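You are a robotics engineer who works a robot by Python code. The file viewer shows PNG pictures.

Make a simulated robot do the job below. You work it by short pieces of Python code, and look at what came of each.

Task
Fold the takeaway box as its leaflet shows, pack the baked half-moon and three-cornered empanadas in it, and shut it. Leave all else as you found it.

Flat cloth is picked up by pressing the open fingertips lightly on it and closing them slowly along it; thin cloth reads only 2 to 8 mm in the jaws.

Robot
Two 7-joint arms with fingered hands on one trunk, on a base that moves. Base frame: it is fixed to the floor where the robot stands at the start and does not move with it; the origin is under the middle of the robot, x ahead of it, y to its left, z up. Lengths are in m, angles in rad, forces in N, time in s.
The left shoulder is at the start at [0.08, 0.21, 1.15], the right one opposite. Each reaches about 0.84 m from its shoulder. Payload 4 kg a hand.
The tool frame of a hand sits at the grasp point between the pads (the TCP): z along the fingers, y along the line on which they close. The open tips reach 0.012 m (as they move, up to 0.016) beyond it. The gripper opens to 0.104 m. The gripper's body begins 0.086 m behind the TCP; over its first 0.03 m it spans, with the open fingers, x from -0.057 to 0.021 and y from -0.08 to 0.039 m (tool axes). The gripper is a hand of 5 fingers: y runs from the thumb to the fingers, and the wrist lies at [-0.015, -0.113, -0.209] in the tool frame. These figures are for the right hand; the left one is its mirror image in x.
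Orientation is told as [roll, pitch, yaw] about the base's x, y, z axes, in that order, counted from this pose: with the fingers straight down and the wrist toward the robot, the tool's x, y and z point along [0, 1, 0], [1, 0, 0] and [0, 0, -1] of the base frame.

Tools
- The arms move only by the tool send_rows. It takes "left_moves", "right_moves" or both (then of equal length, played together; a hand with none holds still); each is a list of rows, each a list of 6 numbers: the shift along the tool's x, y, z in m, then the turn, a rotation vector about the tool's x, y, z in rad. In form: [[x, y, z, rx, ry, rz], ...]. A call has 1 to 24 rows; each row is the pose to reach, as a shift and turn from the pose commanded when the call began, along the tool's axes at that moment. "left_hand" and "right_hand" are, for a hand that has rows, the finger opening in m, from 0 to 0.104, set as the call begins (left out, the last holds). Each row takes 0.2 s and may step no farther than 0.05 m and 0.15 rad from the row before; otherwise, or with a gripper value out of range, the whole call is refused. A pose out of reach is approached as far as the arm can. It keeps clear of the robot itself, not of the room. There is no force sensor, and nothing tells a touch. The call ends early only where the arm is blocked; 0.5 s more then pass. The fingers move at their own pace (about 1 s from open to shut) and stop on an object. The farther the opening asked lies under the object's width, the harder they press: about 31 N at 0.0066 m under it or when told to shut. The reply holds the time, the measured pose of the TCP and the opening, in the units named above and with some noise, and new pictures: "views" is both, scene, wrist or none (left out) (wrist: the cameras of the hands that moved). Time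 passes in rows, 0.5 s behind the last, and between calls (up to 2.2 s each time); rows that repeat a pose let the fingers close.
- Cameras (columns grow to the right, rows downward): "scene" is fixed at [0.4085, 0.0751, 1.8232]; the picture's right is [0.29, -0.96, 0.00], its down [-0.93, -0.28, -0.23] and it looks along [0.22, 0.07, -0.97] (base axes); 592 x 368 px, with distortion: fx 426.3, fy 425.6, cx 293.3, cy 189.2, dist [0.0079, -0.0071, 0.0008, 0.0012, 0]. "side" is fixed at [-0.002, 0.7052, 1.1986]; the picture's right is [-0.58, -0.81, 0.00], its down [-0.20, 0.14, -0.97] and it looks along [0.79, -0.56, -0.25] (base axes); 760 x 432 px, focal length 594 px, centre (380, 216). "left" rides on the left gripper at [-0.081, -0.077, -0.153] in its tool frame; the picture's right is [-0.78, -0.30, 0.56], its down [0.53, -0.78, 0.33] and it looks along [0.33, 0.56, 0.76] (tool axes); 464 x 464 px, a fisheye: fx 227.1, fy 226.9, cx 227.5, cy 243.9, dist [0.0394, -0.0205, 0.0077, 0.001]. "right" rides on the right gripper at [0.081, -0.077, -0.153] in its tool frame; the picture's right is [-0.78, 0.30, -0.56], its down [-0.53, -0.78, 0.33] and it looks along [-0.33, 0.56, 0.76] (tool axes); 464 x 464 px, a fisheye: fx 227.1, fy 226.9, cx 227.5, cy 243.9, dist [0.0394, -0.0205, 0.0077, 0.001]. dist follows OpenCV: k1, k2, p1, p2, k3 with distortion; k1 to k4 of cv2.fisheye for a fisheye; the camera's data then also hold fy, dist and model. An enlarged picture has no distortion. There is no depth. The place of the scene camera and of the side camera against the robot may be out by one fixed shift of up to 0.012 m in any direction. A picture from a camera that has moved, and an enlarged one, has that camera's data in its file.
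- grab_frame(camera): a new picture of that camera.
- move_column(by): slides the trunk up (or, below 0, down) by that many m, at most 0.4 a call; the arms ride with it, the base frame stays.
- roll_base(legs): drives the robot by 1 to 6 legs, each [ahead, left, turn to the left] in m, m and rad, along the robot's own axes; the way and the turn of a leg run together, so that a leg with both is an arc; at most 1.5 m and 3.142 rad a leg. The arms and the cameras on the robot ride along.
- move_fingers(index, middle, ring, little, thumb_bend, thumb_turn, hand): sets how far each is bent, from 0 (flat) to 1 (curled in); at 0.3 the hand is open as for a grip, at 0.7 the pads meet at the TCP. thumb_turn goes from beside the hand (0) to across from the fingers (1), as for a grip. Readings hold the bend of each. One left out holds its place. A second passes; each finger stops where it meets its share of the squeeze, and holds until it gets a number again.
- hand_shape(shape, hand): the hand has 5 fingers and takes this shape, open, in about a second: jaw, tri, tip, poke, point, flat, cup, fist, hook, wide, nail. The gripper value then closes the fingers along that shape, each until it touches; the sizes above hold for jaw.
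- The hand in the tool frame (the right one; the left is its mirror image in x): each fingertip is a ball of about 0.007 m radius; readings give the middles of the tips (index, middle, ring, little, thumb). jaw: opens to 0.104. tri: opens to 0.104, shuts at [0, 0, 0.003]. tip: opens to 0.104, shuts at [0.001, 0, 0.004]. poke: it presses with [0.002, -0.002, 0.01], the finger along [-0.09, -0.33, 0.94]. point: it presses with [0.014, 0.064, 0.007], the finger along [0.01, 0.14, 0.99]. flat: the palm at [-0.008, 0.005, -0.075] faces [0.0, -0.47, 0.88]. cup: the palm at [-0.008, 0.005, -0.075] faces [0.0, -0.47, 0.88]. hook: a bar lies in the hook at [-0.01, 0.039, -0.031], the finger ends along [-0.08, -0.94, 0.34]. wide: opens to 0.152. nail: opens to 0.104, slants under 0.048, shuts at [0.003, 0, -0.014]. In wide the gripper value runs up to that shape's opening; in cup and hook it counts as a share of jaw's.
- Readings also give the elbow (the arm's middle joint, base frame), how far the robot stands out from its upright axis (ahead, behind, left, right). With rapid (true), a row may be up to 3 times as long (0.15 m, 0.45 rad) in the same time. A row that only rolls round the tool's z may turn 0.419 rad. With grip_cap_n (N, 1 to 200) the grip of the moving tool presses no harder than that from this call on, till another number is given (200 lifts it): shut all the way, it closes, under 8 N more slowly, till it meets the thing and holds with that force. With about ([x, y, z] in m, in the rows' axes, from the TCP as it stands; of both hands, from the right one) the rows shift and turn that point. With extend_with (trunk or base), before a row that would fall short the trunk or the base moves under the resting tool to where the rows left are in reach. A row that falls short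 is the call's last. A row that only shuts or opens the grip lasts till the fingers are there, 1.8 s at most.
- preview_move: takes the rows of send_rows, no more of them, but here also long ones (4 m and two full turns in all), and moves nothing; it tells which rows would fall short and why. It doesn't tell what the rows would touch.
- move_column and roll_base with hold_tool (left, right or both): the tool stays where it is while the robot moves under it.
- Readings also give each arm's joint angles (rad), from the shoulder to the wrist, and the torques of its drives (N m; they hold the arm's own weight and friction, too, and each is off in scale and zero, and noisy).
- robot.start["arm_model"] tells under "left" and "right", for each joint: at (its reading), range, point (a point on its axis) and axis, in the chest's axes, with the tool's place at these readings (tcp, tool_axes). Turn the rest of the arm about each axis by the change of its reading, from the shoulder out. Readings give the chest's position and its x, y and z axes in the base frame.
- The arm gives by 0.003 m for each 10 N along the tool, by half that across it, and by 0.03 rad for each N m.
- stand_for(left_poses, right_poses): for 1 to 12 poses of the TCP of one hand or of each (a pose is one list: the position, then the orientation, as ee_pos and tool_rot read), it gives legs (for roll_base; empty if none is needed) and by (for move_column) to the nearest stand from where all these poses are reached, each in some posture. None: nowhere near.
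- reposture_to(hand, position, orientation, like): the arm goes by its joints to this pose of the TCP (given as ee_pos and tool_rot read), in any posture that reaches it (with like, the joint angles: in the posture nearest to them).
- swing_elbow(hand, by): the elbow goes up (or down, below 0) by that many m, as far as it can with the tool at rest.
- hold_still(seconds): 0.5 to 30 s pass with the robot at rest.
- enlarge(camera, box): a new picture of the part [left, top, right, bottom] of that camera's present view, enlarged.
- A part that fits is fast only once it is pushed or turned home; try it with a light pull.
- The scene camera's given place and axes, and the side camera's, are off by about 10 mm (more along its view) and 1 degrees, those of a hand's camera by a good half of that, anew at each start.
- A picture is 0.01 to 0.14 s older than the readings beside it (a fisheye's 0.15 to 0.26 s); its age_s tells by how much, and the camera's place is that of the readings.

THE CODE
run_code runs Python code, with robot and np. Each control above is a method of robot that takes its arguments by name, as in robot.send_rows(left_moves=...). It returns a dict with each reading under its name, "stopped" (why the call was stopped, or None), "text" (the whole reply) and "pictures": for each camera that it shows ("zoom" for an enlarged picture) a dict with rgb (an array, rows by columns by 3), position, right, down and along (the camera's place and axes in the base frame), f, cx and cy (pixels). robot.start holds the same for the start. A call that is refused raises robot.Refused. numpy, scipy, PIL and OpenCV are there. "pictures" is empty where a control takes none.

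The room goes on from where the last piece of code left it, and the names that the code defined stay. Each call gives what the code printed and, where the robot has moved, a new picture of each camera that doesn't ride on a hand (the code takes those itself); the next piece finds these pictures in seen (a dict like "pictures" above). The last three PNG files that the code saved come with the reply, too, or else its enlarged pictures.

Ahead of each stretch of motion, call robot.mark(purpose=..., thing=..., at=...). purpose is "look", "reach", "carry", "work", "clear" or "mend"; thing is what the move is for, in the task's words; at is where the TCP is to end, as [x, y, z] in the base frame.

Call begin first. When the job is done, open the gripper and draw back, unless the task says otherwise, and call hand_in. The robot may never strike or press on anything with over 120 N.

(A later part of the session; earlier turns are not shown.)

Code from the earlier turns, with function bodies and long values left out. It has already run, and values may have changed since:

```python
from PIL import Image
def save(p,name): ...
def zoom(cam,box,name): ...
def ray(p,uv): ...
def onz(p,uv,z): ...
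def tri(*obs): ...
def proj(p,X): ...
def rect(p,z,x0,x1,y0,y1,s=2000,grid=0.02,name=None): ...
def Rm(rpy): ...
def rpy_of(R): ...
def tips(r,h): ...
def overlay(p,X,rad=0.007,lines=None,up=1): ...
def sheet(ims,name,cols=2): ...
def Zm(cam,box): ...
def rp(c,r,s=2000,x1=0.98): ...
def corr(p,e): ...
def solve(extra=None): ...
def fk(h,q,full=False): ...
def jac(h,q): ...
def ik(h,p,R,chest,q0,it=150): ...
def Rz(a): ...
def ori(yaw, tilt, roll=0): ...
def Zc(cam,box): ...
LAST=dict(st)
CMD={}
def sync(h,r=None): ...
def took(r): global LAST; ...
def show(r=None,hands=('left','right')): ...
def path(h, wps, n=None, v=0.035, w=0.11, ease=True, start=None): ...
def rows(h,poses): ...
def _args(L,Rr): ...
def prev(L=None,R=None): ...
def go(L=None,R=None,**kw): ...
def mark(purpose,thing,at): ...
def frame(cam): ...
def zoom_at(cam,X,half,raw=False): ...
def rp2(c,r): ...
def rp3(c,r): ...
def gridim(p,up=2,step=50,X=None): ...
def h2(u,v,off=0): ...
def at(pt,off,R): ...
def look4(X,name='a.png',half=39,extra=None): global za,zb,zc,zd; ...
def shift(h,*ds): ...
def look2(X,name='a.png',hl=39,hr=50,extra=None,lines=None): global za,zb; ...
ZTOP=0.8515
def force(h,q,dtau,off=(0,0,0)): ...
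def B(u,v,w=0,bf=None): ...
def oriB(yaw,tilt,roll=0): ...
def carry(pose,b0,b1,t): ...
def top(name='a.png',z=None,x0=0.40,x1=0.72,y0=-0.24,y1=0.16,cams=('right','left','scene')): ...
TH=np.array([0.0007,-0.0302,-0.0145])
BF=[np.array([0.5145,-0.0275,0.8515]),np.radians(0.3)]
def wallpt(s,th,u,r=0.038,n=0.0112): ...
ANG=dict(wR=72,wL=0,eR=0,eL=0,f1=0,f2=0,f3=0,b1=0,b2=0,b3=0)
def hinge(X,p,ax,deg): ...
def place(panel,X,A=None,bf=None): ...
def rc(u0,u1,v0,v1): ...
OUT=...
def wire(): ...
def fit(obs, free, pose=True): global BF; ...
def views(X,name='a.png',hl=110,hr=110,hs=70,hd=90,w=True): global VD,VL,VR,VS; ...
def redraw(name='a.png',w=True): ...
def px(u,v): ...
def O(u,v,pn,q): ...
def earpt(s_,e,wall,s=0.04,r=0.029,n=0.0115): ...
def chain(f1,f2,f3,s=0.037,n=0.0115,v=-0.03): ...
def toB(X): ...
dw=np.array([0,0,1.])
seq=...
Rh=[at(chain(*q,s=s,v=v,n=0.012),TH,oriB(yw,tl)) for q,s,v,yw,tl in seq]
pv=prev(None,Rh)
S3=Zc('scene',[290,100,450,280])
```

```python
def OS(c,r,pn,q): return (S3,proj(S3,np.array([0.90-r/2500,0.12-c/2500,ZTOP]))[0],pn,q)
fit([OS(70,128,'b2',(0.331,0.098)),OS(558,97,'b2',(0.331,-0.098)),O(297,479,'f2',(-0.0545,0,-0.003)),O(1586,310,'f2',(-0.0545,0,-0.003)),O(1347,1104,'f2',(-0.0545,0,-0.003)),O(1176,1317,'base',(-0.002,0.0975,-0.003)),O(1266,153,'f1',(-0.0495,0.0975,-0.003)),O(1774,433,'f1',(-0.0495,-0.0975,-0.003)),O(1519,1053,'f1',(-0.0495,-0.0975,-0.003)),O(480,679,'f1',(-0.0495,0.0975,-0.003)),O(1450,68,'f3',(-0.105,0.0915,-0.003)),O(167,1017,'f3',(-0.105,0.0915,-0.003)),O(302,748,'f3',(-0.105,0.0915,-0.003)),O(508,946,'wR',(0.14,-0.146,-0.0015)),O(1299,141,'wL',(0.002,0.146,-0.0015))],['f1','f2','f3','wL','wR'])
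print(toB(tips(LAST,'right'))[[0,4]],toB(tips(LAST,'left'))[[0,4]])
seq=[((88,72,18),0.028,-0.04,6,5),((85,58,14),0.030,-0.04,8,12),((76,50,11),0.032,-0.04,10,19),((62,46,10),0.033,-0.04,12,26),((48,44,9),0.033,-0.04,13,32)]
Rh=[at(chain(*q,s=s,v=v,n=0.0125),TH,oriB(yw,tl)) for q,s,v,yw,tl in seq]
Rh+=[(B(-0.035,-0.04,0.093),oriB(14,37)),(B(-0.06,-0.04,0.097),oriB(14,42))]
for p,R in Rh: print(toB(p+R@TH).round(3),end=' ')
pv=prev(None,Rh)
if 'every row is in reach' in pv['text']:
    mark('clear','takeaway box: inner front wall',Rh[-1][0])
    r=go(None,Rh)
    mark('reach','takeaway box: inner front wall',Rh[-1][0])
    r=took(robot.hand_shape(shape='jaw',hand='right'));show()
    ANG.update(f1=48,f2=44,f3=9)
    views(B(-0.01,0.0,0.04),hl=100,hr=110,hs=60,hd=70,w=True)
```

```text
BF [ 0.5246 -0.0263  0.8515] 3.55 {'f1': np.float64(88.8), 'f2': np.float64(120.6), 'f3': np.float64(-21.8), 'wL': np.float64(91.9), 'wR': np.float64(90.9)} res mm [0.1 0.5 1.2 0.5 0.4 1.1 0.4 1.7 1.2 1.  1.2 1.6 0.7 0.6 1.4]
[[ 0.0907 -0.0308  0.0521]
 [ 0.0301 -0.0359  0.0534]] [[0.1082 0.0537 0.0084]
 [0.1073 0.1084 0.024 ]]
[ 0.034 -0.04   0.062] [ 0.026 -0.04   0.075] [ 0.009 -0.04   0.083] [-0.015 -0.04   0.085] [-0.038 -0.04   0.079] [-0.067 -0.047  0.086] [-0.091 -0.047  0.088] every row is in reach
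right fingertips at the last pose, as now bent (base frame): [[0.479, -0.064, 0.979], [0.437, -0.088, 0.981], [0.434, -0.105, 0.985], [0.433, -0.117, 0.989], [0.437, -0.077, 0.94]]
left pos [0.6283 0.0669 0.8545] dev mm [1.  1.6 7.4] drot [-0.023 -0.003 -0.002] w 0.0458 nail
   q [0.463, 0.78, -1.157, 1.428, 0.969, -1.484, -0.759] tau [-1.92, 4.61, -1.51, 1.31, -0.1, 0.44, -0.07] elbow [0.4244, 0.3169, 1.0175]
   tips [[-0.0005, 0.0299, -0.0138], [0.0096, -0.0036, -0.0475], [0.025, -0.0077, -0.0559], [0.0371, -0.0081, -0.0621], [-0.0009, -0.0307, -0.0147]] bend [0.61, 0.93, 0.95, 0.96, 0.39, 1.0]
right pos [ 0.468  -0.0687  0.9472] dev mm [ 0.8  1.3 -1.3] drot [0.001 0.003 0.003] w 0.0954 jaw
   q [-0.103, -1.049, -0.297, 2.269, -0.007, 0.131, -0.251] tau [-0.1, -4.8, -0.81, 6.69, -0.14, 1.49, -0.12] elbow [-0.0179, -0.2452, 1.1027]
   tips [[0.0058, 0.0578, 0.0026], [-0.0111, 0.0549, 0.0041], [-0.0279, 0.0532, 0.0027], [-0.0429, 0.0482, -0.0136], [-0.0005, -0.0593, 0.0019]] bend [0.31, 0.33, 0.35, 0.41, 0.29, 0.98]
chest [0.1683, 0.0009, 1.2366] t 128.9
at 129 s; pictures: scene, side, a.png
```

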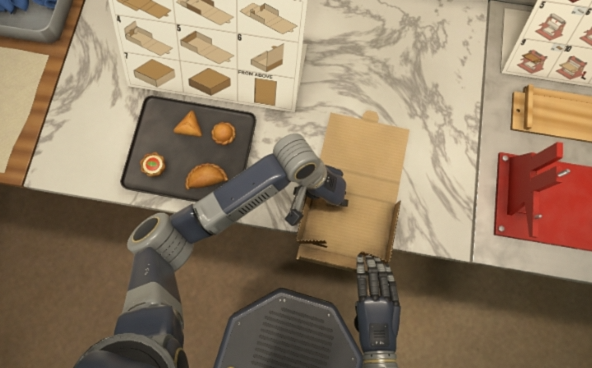

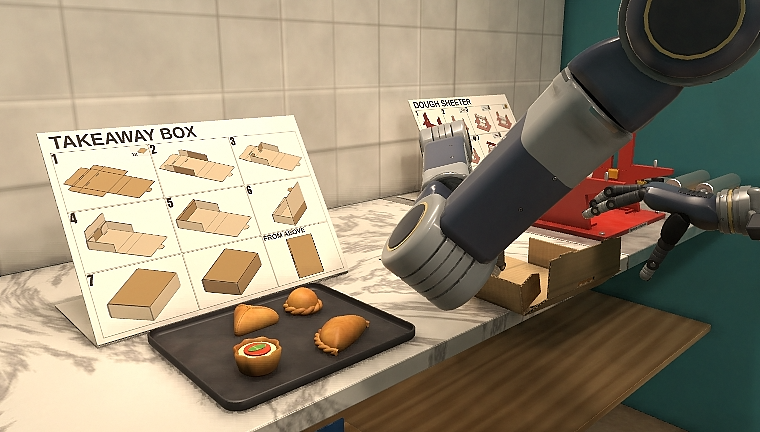

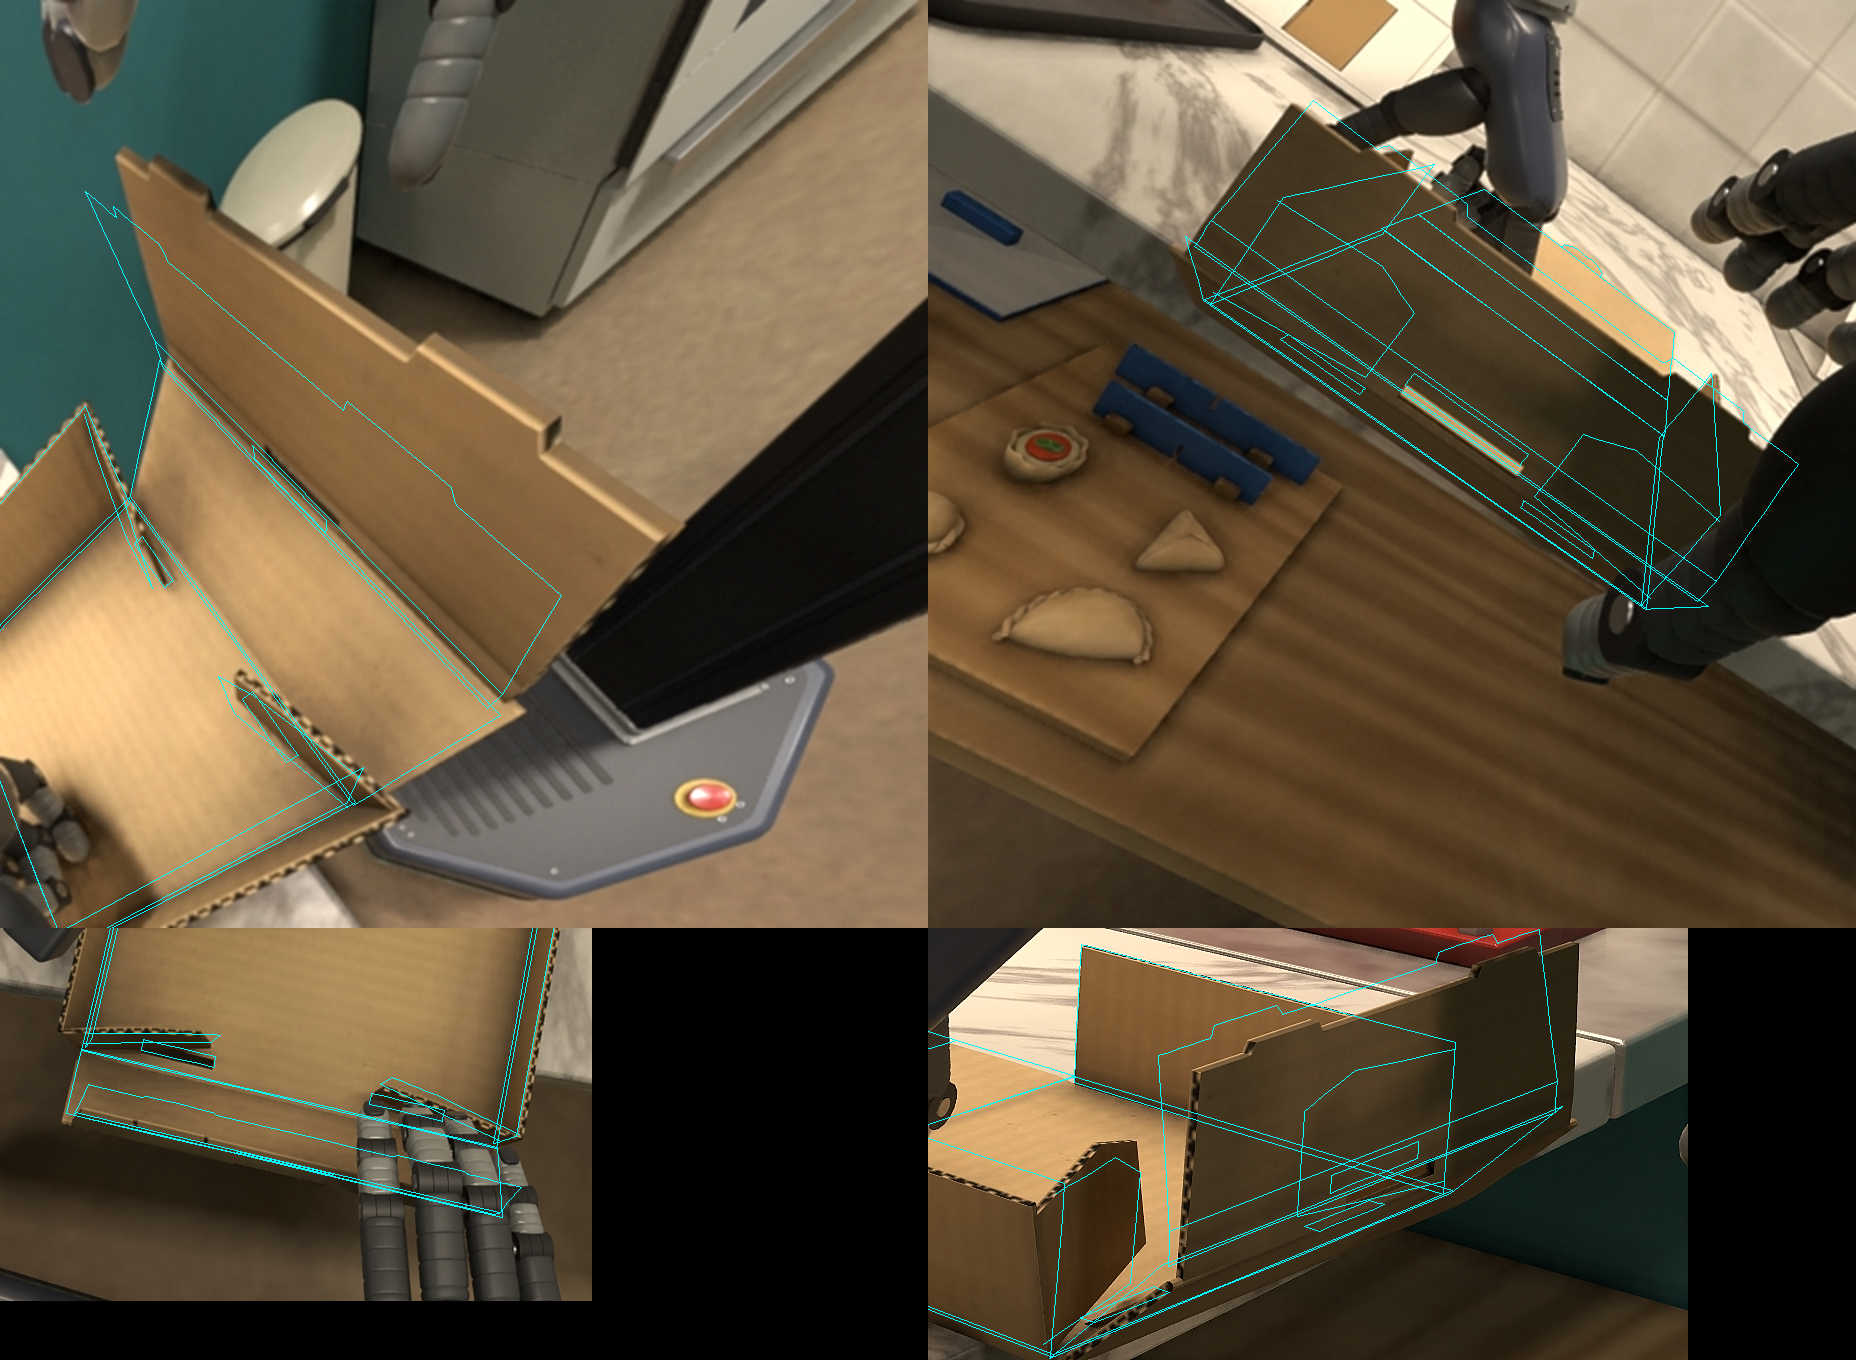

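```python
ANG.update(f1=43,f2=52,f3=0,wL=77,wR=88,eL=103,eR=102)
fit([O(1040,1204,'wL',(0.002,0.146,-0.0015)),O(63,1029,'wL',(0.002,0.146,-0.0015)),O(403,812,'wL',(0.002,0.146,-0.0015)),O(1135,1141,'eL',(-0.057,0.1337,-0.0015)),O(239,673,'eL',(-0.057,0.1337,-0.0015)),O(521,1138,'wR',(0.002,-0.146,-0.0015)),O(85,403,'wR',(0.002,-0.146,-0.0015)),O(1083,945,'wR',(0.14,-0.146)),
 O(1197,1071,'f3',(-0.105,0.0915,-0.0015)),O(675,531,'f3',(-0.105,0.0915,-0.0015)),O(1293,104,'f3',(-0.105,0.0915,-0.003)),O(1579,944,'f3',(-0.105,-0.0915,-0.003)),O(1169,1287,'f1',(-0.0495,0.0975,-0.0015)),O(515,710,'f1',(-0.0495,0.0975,-0.0015)),O(66,1122,'f1',(-0.0495,0.0975,-0.0015)),O(1050,1358,'base',(-0.001,0.0975,-0.003)),O(178,1053,'base',(0.009,0.0535)),O(130,500,'base',(0,-0.096))],['wL','eL','wR','f1','f2'])
print(toB(tips(LAST,'left'))[[0,4]])
dv=Rz(BF[1])@np.array([0,1,0.]);du=Rz(BF[1])@np.array([1,0,0.])
FJ=np.array([-0.002,0.027,0.003]);TJ=np.array([0,-0.027,0.0025])
seq=[((44,52,0),0.035,0.016,10,46),((56,52,0),0.035,0.0105,8,46),((70,52,0),0.034,0.0105,6,46),((82,53,0),0.033,0.0105,4,45),((89,61,0),0.031,0.0105,2,42),((90,72,0),0.030,0.0105,1,36),((90,84,1),0.030,0.0105,0,29),((90,94,6),0.029,0.0105,0,21),((90,93,22),0.030,0.0105,0,14),((90,92,35),0.031,0.0105,0,7),((90,92,44),0.031,0.0105,0,2)]
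Rh=[(B(-0.066,-0.032,0.078),oriB(12,44))]+[at(chain(*q,s=s,v=-0.024,n=n),FJ,oriB(yw,tl)) for q,s,n,yw,tl in seq]
Rh=[(CMD['right'][0]+[-0.004,0.003,-0.006],oriB(13,43))]+Rh
for p,R in Rh: print(toB(p+R@FJ).round(3),toB(p+R@TJ).round(3))
Lh=shift('left',-0.003*dv+0.001*dw,-0.0055*dv+0.0015*dw)
pv=prev(Lh,Rh)
```

```text
BF [ 0.5244 -0.0261  0.8515] 3.64 {'wL': np.float64(77.8), 'eL': np.float64(101.0), 'wR': np.float64(90.1), 'f1': np.float64(44.5), 'f2': np.float64(46.8)} res mm [2.  0.8 1.3 0.6 0.8 0.3 0.8 0.5 0.1 1.4 2.  0.6 1.7 0.8 0.8 2.9 0.5 1.1]
[[0.1101 0.0537 0.0082]
 [0.1079 0.1118 0.0255]]
[-0.042 -0.034  0.107] [-0.081 -0.041  0.071]
[-0.045 -0.029  0.095] [-0.083 -0.036  0.057]
[-0.046 -0.024  0.078] [-0.083 -0.029  0.04 ]
[-0.023 -0.024  0.084] [-0.061 -0.027  0.045]
[-0.002 -0.024  0.086] [-0.04  -0.026  0.047]
[ 0.016 -0.024  0.083] [-0.022 -0.025  0.045]
[ 0.029 -0.024  0.075] [-0.012 -0.023  0.039]
[ 0.034 -0.024  0.068] [-0.01  -0.023  0.037]
[ 0.038 -0.024  0.06 ] [-0.01  -0.022  0.034]
[ 0.039 -0.024  0.05 ] [-0.012 -0.022  0.031]
[ 0.04  -0.024  0.042] [-0.013 -0.022  0.03 ]
[ 0.039 -0.024  0.035] [-0.015 -0.022  0.029]
[ 0.037 -0.024  0.031] [-0.017 -0.022  0.029]
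every row is in reach
left fingertips at the last pose, as now bent (base frame): [[0.629, 0.028, 0.854], [0.637, 0.051, 0.895], [0.653, 0.053, 0.905], [0.665, 0.053, 0.911], [0.624, 0.085, 0.872]]
right fingertips at the last pose, as now bent (base frame): [[0.594, -0.036, 0.884], [0.594, -0.053, 0.883], [0.592, -0.07, 0.886], [0.587, -0.086, 0.902], [0.475, -0.049, 0.88]]
at 129 s; pictures: scene, side
```

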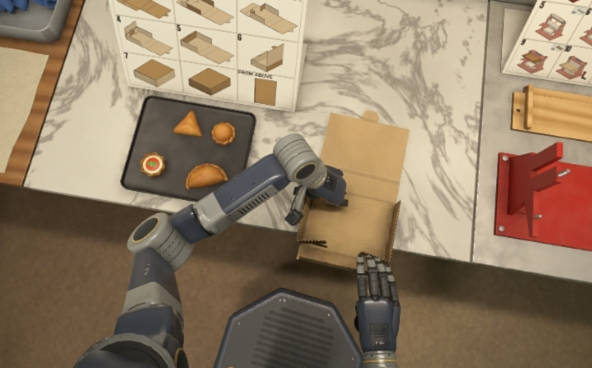

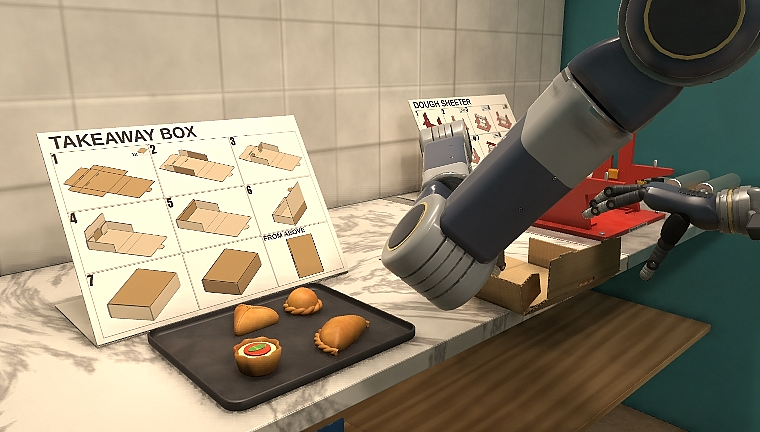

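```python
print(ANG, BF)
print(len(Lh), len(Rh))
show()
```

```text
{'wR': np.float64(90.05353373747705), 'wL': np.float64(77.77541473480682), 'eR': 102, 'eL': np.float64(100.99683710803608), 'f1': np.float64(44.50154022655367), 'f2': np.float64(46.75487658241967), 'f3': 0, 'b1': 0, 'b2': 0, 'b3': 0} [array([ 0.5244, -0.0261,  0.8515]), np.float64(0.06359841450680537)]
2 13
left pos [0.6283 0.0669 0.8545] dev mm [1.  1.6 7.4] drot [-0.023 -0.003 -0.002] w 0.0458 nail
   q [0.463, 0.78, -1.157, 1.428, 0.969, -1.484, -0.759] tau [-1.92, 4.61, -1.51, 1.31, -0.1, 0.44, -0.07] elbow [0.4244, 0.3169, 1.0175]
   tips [[-0.0005, 0.0299, -0.0138], [0.0096, -0.0036, -0.0475], [0.025, -0.0077, -0.0559], [0.0371, -0.0081, -0.0621], [-0.0009, -0.0307, -0.0147]] bend [0.61, 0.93, 0.95, 0.96, 0.39, 1.0]
right pos [ 0.468  -0.0687  0.9472] dev mm [ 0.8  1.3 -1.3] drot [0.001 0.003 0.003] w 0.0954 jaw
   q [-0.103, -1.049, -0.297, 2.269, -0.007, 0.131, -0.251] tau [-0.1, -4.8, -0.81, 6.69, -0.14, 1.49, -0.12] elbow [-0.0179, -0.2452, 1.1027]
   tips [[0.0058, 0.0578, 0.0026], [-0.0111, 0.0549, 0.0041], [-0.0279, 0.0532, 0.0027], [-0.0429, 0.0482, -0.0136], [-0.0005, -0.0593, 0.0019]] bend [0.31, 0.33, 0.35, 0.41, 0.29, 0.98]
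chest [0.1683, 0.0009, 1.2366] t 128.9
at 129 s; pictures: none, as the robot has not moved
```

```python
views(B(0.0,-0.02,0.04))
for p,R in Rh:
    print(toB(p).round(4), 'fing',toB(p+R@FJ).round(4),'thumb',toB(p+R@TJ).round(4), np.degrees(rpy_of(R)).round(1))
print(Lh)
print(FJ,TJ)
```

```text
[-0.0637 -0.0369  0.091 ] fing [-0.042  -0.0339  0.1072] thumb [-0.0813 -0.0409  0.0708] [  0.  -43.   16.6]
[-0.066 -0.032  0.078] fing [-0.0445 -0.0295  0.0946] thumb [-0.0833 -0.0357  0.0574] [  0.  -44.   15.6]
[-0.0665 -0.0257  0.0608] fing [-0.0456 -0.024   0.0781] thumb [-0.0832 -0.0286  0.0396] [  0.  -46.   13.6]
[-0.0438 -0.0249  0.0666] fing [-0.0228 -0.024   0.084 ] thumb [-0.0606 -0.0273  0.0455] [  0.  -46.   11.6]
[-0.023  -0.0242  0.0686] fing [-0.002  -0.024   0.0859] thumb [-0.0399 -0.026   0.0474] [  0.  -46.    9.6]
[-0.0052 -0.0235  0.0662] fing [ 0.0161 -0.024   0.0831] thumb [-0.0225 -0.0247  0.0453] [ -0.  -45.    7.6]
[ 0.0068 -0.0228  0.0594] fing [ 0.0289 -0.024   0.0752] thumb [-0.0116 -0.0234  0.0395] [  0.  -42.    5.6]
[ 0.0103 -0.0224  0.0545] fing [ 0.034 -0.024  0.068] thumb [-0.01   -0.0228  0.0366] [  0.  -36.    4.6]
[ 0.0127 -0.022   0.0493] fing [ 0.0377 -0.024   0.0598] thumb [-0.0097 -0.022   0.034 ] [ -0.  -29.    3.6]
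[ 0.0125 -0.022   0.0435] fing [ 0.0388 -0.024   0.0504] thumb [-0.0118 -0.022   0.0315] [  0.  -21.    3.6]
[ 0.0128 -0.022   0.0386] fing [ 0.0397 -0.024   0.0422] thumb [-0.0128 -0.022   0.0296] [  0.  -14.    3.6]
[ 0.0117 -0.022   0.0351] fing [ 0.0389 -0.024   0.0354] thumb [-0.0148 -0.022   0.0293] [-0.  -7.   3.6]
[ 0.0096 -0.022   0.0329] fing [ 0.0367 -0.024   0.0308] thumb [-0.0173 -0.022   0.0294] [ 0.  -2.   3.6]
[(array([0.6275, 0.0623, 0.8481]), array([[ 0.9954,  0.0912, -0.0279],
       [ 0.0953, -0.9519,  0.291 ],
       [ 0.    , -0.2924, -0.9563]])), (array([0.6277, 0.0598, 0.8486]), array([[ 0.9954,  0.0912, -0.0279],
       [ 0.0953, -0.9519,  0.291 ],
       [ 0.    , -0.2924, -0.9563]]))]
[-0.002  0.027  0.003] [ 0.     -0.027   0.0025]
at 129 s; pictures: a.png
```

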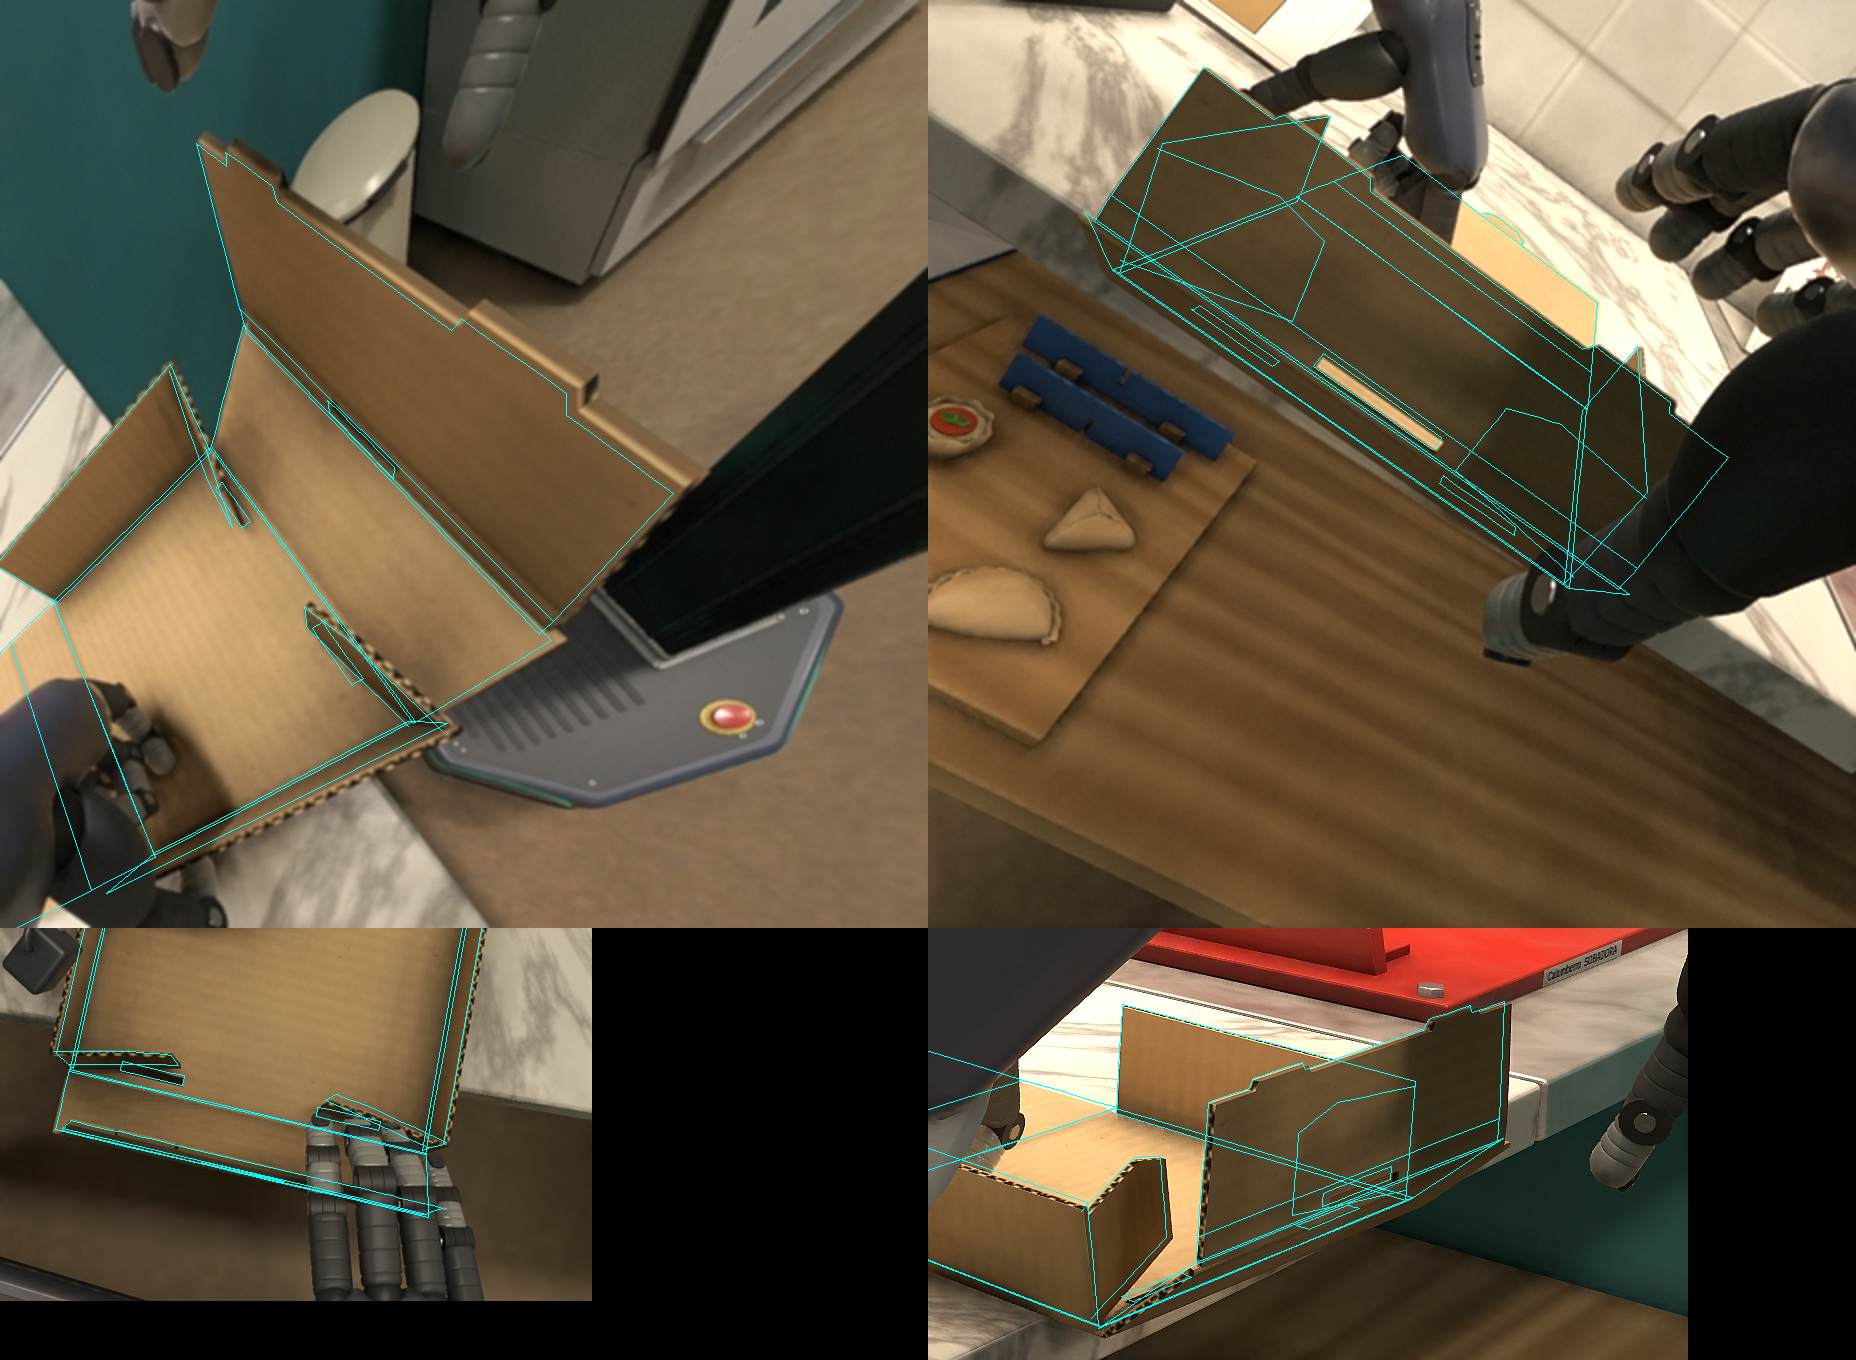

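```python
mark('work','takeaway box: front wall up and inner wall over the ears',Rh[-1][0])
r=go(Lh,Rh,right_hand=0.04,grip_cap_n=14)
show()
ANG.update(f1=90,f2=92,f3=44,wL=90,eL=95,eR=95)
views(B(0.02,-0.02,0.03))
```

```text
left pos [0.6284 0.062  0.8554] dev mm [0.7 2.2 6.8] drot [-0.021 -0.002 -0.002] w 0.0463 nail
   q [0.445, 0.785, -1.154, 1.421, 0.967, -1.48, -0.747] tau [-2.52, 5.35, -1.24, 1.55, -0.08, 0.69, -0.1] elbow [0.4275, 0.3146, 1.0223]
   tips [[-0.0005, 0.0299, -0.0138], [0.0096, -0.0036, -0.0475], [0.025, -0.0077, -0.0559], [0.0371, -0.0081, -0.0621], [-0.0009, -0.0307, -0.0147]] bend [0.61, 0.93, 0.95, 0.96, 0.39, 1.0]
right pos [ 0.5368 -0.0459  0.8836] dev mm [ 1.4  1.6 -0.8] drot [-0.007 -0.001  0.003] w 0.0389 jaw
   q [0.023, -0.105, -0.682, 2.103, 2.719, 1.429, -2.639] tau [0.01, 2.88, 0.44, 5.94, -0.72, -1.04, -0.09] elbow [0.2026, -0.2205, 0.9402]
   tips [[0.0061, 0.026, 0.0041], [-0.0104, 0.0258, 0.0047], [-0.0271, 0.0289, 0.0005], [-0.0433, 0.0306, -0.0123], [-0.0012, -0.0289, 0.0034]] bend [0.55, 0.55, 0.54, 0.55, 0.54, 1.0]
chest [0.1696, 0.0009, 1.2375] t 133.5
at 134 s; pictures: scene, side, a.png
```

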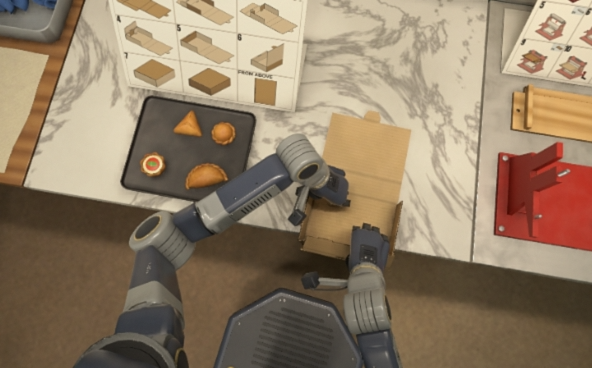

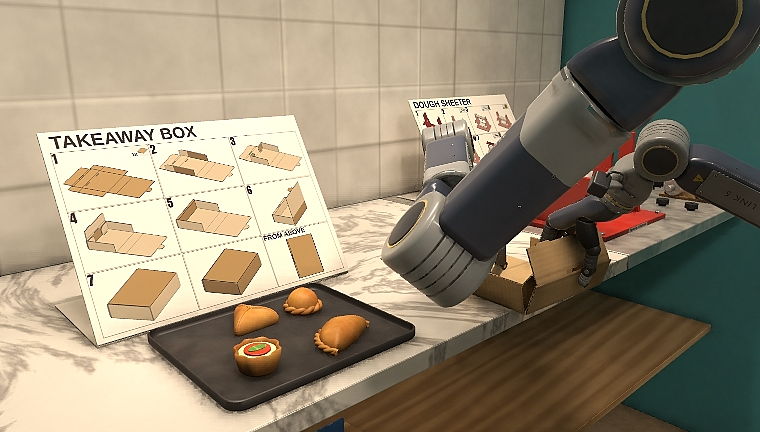

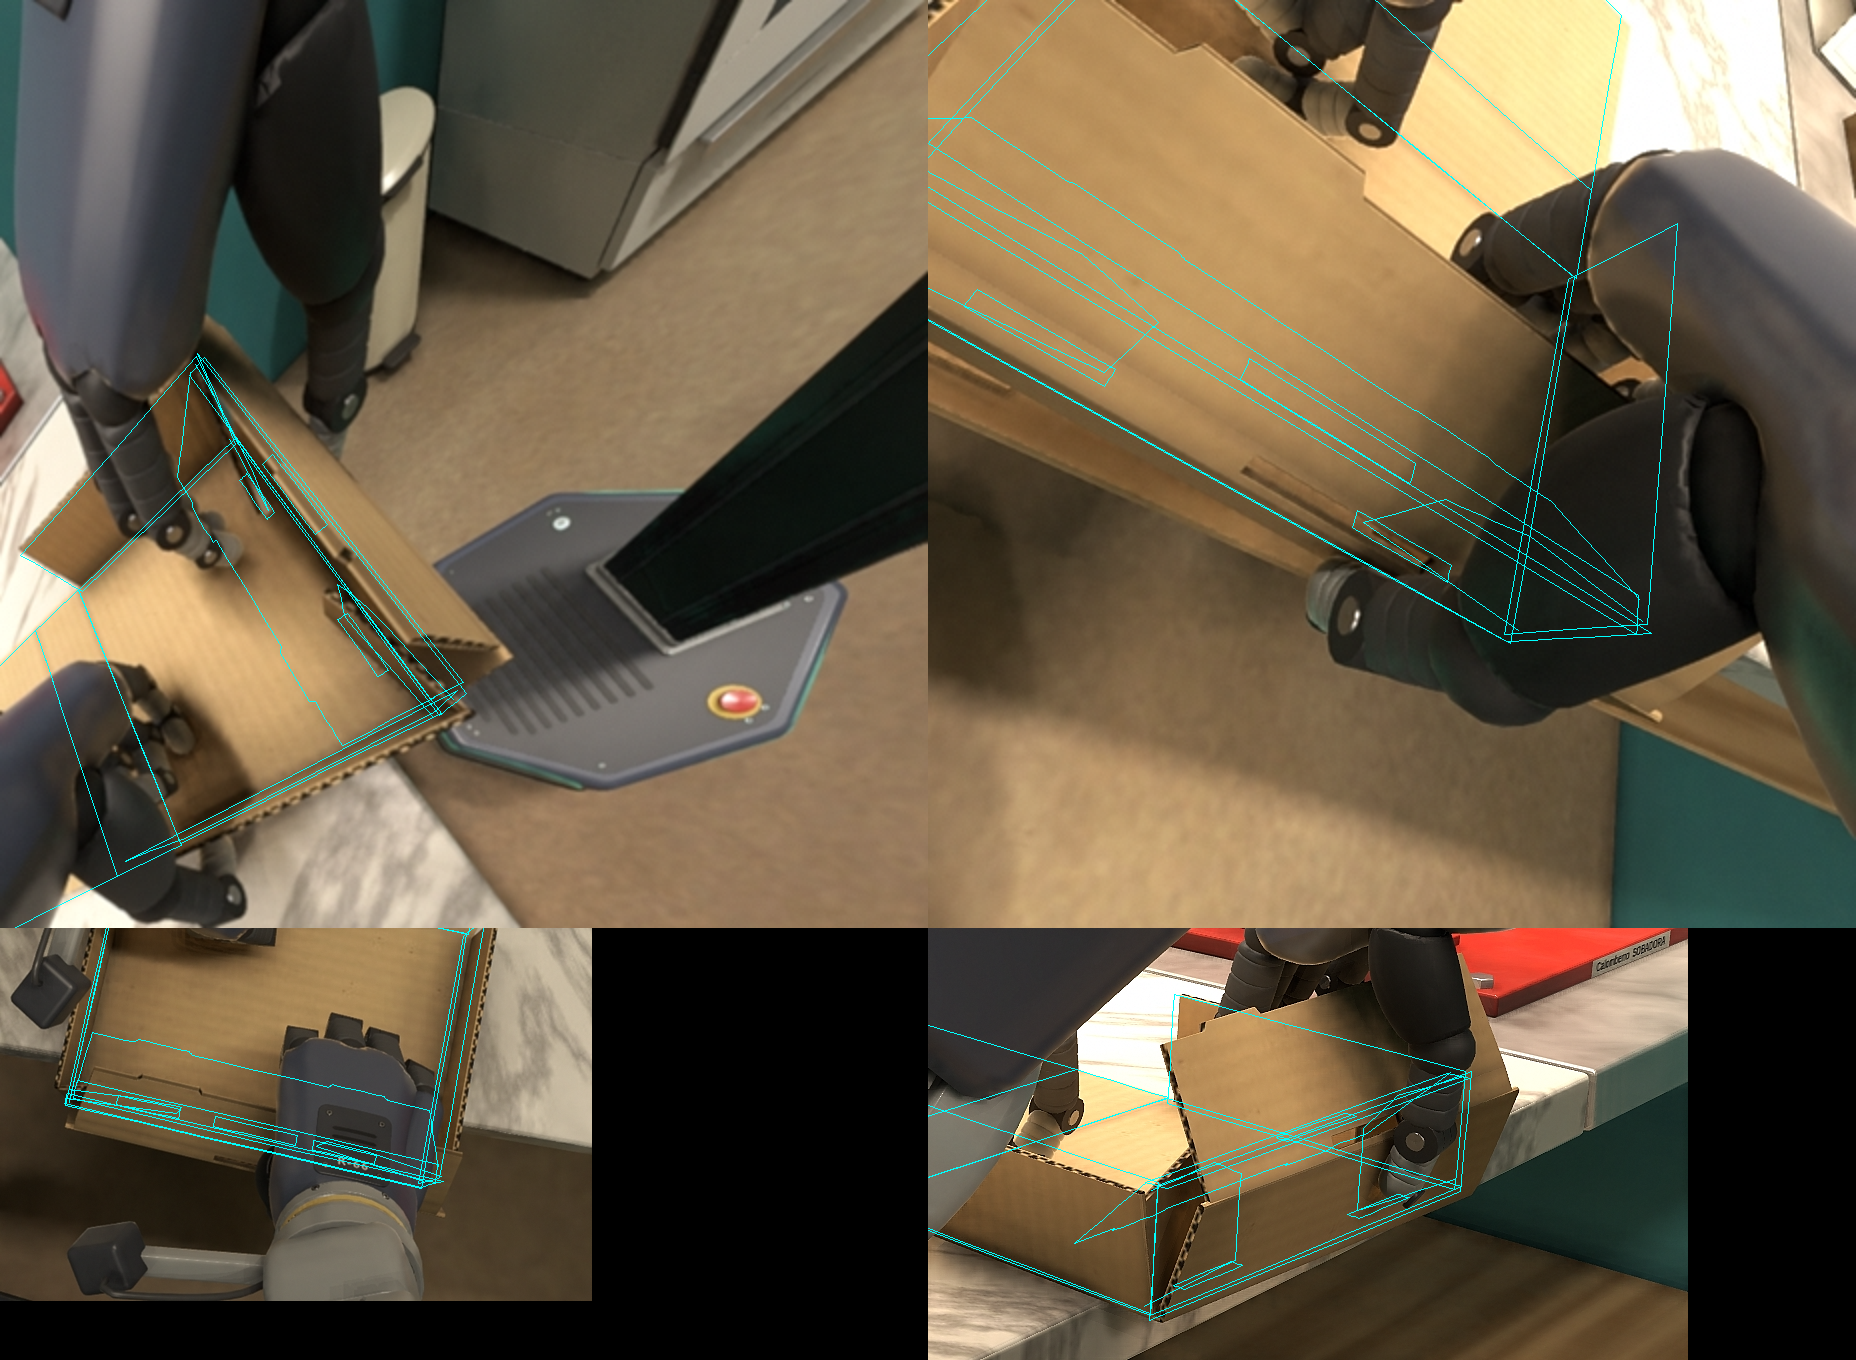

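```python
for pn,pl in OUT: print(pn,np.round(pl,4).tolist())
ANG.update(f1=72,f2=50,f3=0,wL=85,eL=95,eR=95)
fit([O(1203,1203,'f1',(-0.0495,0.097,-0.003)),O(1163,1044,'f3',(-0.105,0.093,0)),O(1160,1319,'f1',(-0.001,0.097,-0.003)),O(1517,1090,'f1',(-0.0495,-0.097,-0.003)),O(68,1127,'f1',(-0.0495,0.097,-0.003)),O(510,658,'f1',(-0.0495,0.097,-0.003)),O(413,640,'f3',(-0.105,0.093,0)),O(20,550,'wR',(0.14,-0.146,0))],['f1','f2','wR'])
redraw()
print(toB(tips(LAST,'right')).round(4)); print(toB(tips(LAST,'left')).round(4))
```

```text
base [[0.0, -0.097], [0.1415, -0.097], [0.1415, 0.097], [0.0, 0.097], [0.0, -0.097]]
base [[0.0065, 0.0365], [0.0115, 0.0365], [0.0115, 0.0705], [0.0065, 0.0705], [0.0065, 0.0365]]
base [[0.0065, -0.0365], [0.0115, -0.0365], [0.0115, -0.0705], [0.0065, -0.0705], [0.0065, -0.0365]]
f1 [[0.0, -0.0975], [-0.0495, -0.0975], [-0.0495, 0.0975], [0.0, 0.0975], [0.0, -0.0975]]
f2 [[-0.0495, -0.094], [-0.059, -0.094], [-0.059, 0.094], [-0.0495, 0.094], [-0.0495, -0.094]]
f2 [[-0.052, -0.0213], [-0.057, -0.0213], [-0.057, 0.0213], [-0.052, 0.0213], [-0.052, -0.0213]]
f3 [[-0.059, 0.094], [-0.105, 0.0915], [-0.105, 0.069], [-0.108, 0.067], [-0.108, 0.039], [-0.105, 0.037], [-0.105, -0.037], [-0.108, -0.039], [-0.108, -0.067], [-0.105, -0.069], [-0.105, -0.0915], [-0.059, -0.094]]
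b1 [[0.1415, -0.098], [0.1925, -0.098], [0.1925, 0.098], [0.1415, 0.098], [0.1415, -0.098]]
b2 [[0.1925, -0.098], [0.331, -0.098], [0.331, 0.098], [0.1925, 0.098], [0.1925, -0.098]]
b3 [[0.331, 0.02], [0.342, 0.02], [0.356, 0.012], [0.356, -0.012], [0.342, -0.02], [0.331, -0.02]]
wL [[0.002, 0.097], [0.14, 0.097], [0.14, 0.146], [0.002, 0.146], [0.002, 0.097]]
eL [[0.002, 0.1005], [-0.057, 0.1005], [-0.057, 0.1337], [-0.038, 0.143], [0.002, 0.143]]
wR [[0.002, -0.097], [0.14, -0.097], [0.14, -0.146], [0.002, -0.146], [0.002, -0.097]]
eR [[0.002, -0.1005], [-0.057, -0.1005], [-0.057, -0.1337], [-0.038, -0.143], [0.002, -0.143]]
BF [ 0.5259 -0.0306  0.8515] 2.79 {'f1': np.float64(71.8), 'f2': np.float64(44.2), 'wR': np.float64(92.7)} res mm [0.3 2.8 1.1 1.2 1.  1.4 2.4 0.4]
[[ 0.0361 -0.0092  0.0289]
 [ 0.0363 -0.0257  0.0284]
 [ 0.0395 -0.0424  0.0328]
 [ 0.0411 -0.0584  0.0458]
 [-0.0186 -0.0175  0.0277]]
[[0.1078 0.055  0.009 ]
 [0.1169 0.0785 0.0506]
 [0.1322 0.0808 0.0598]
 [0.1443 0.0801 0.0659]
 [0.1048 0.113  0.0264]]
at 134 s; pictures: a.png
```

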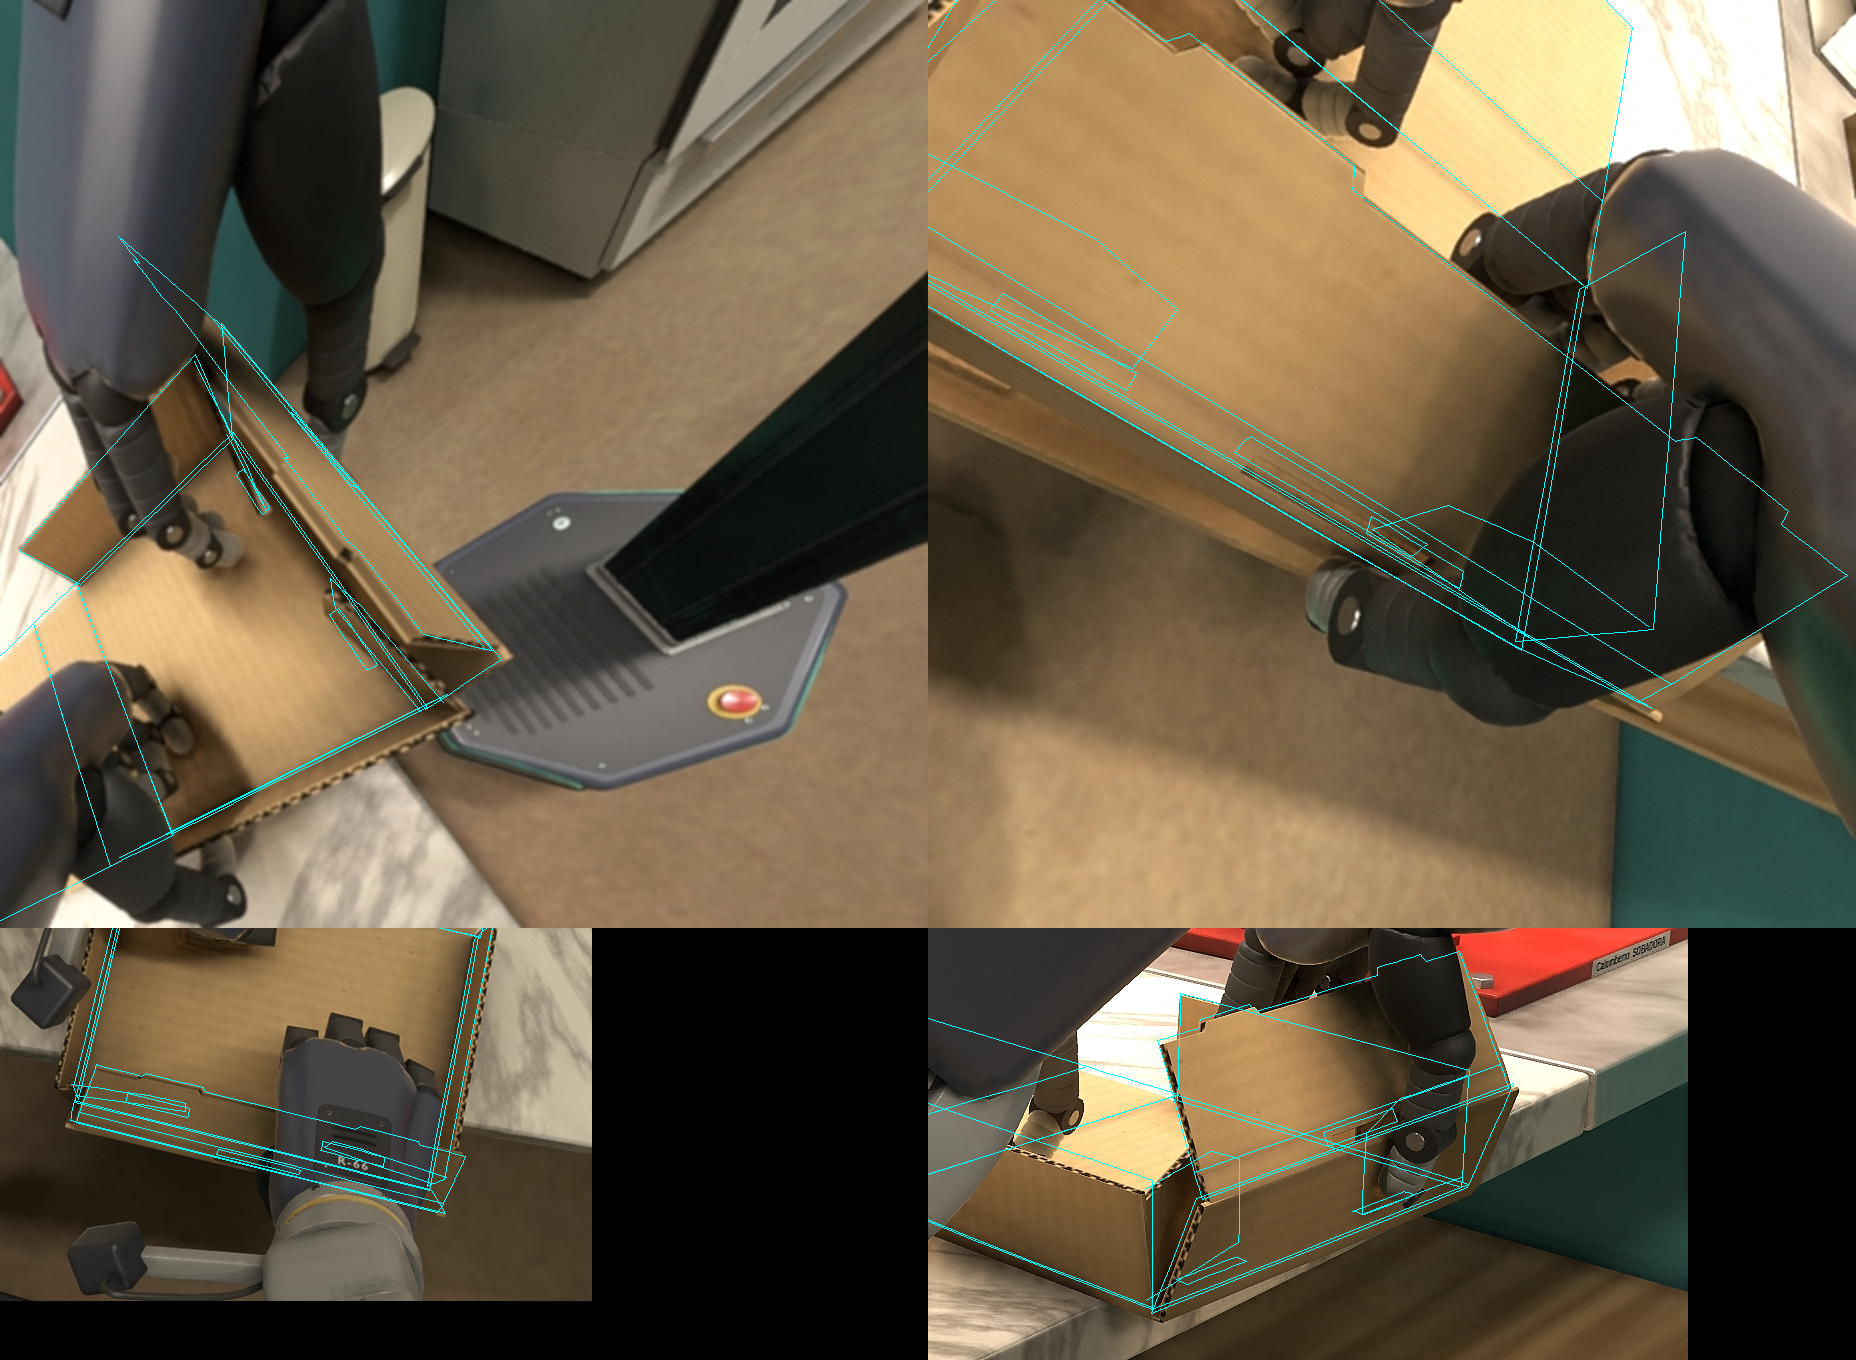

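```python
A1=zoom_at('scene',B(0.07,-0.097,0.03),40);A2=zoom_at('left',B(0.07,-0.097,0.03),50);A3=zoom_at('side',B(0.12,-0.097,0.03),40);A4=zoom_at('scene',B(0.03,0.097,0.03),30)
ANG.update(wL=78,wR=90)
W=wire()
ims=[overlay(A1,None,lines=W,up=2),overlay(A2,None,lines=W,up=2),overlay(A3,None,lines=W,up=2),overlay(A4,None,lines=W,up=2)]
print([i.size for i in ims])
S=Image.new('RGB',(2450,1800))
for i,xy in zip(ims,((0,0),(1500,0),(0,930),(1500,930))): S.paste(i,xy)
S.save('a.png')
```

```text
[(1184, 746), (928, 928), (1520, 864), (1184, 746)]
at 134 s; pictures: none, as the robot has not moved
```

View a.png

```text
The path a.png is not an absolute path, it should start with `/`. Maybe you meant /a.png?
```

```python
import os; print(os.getcwd())
S.resize((1960,1440)).save('b.png')
```

```text
/workdir/runs/start0
at 134 s; pictures: b.png
```

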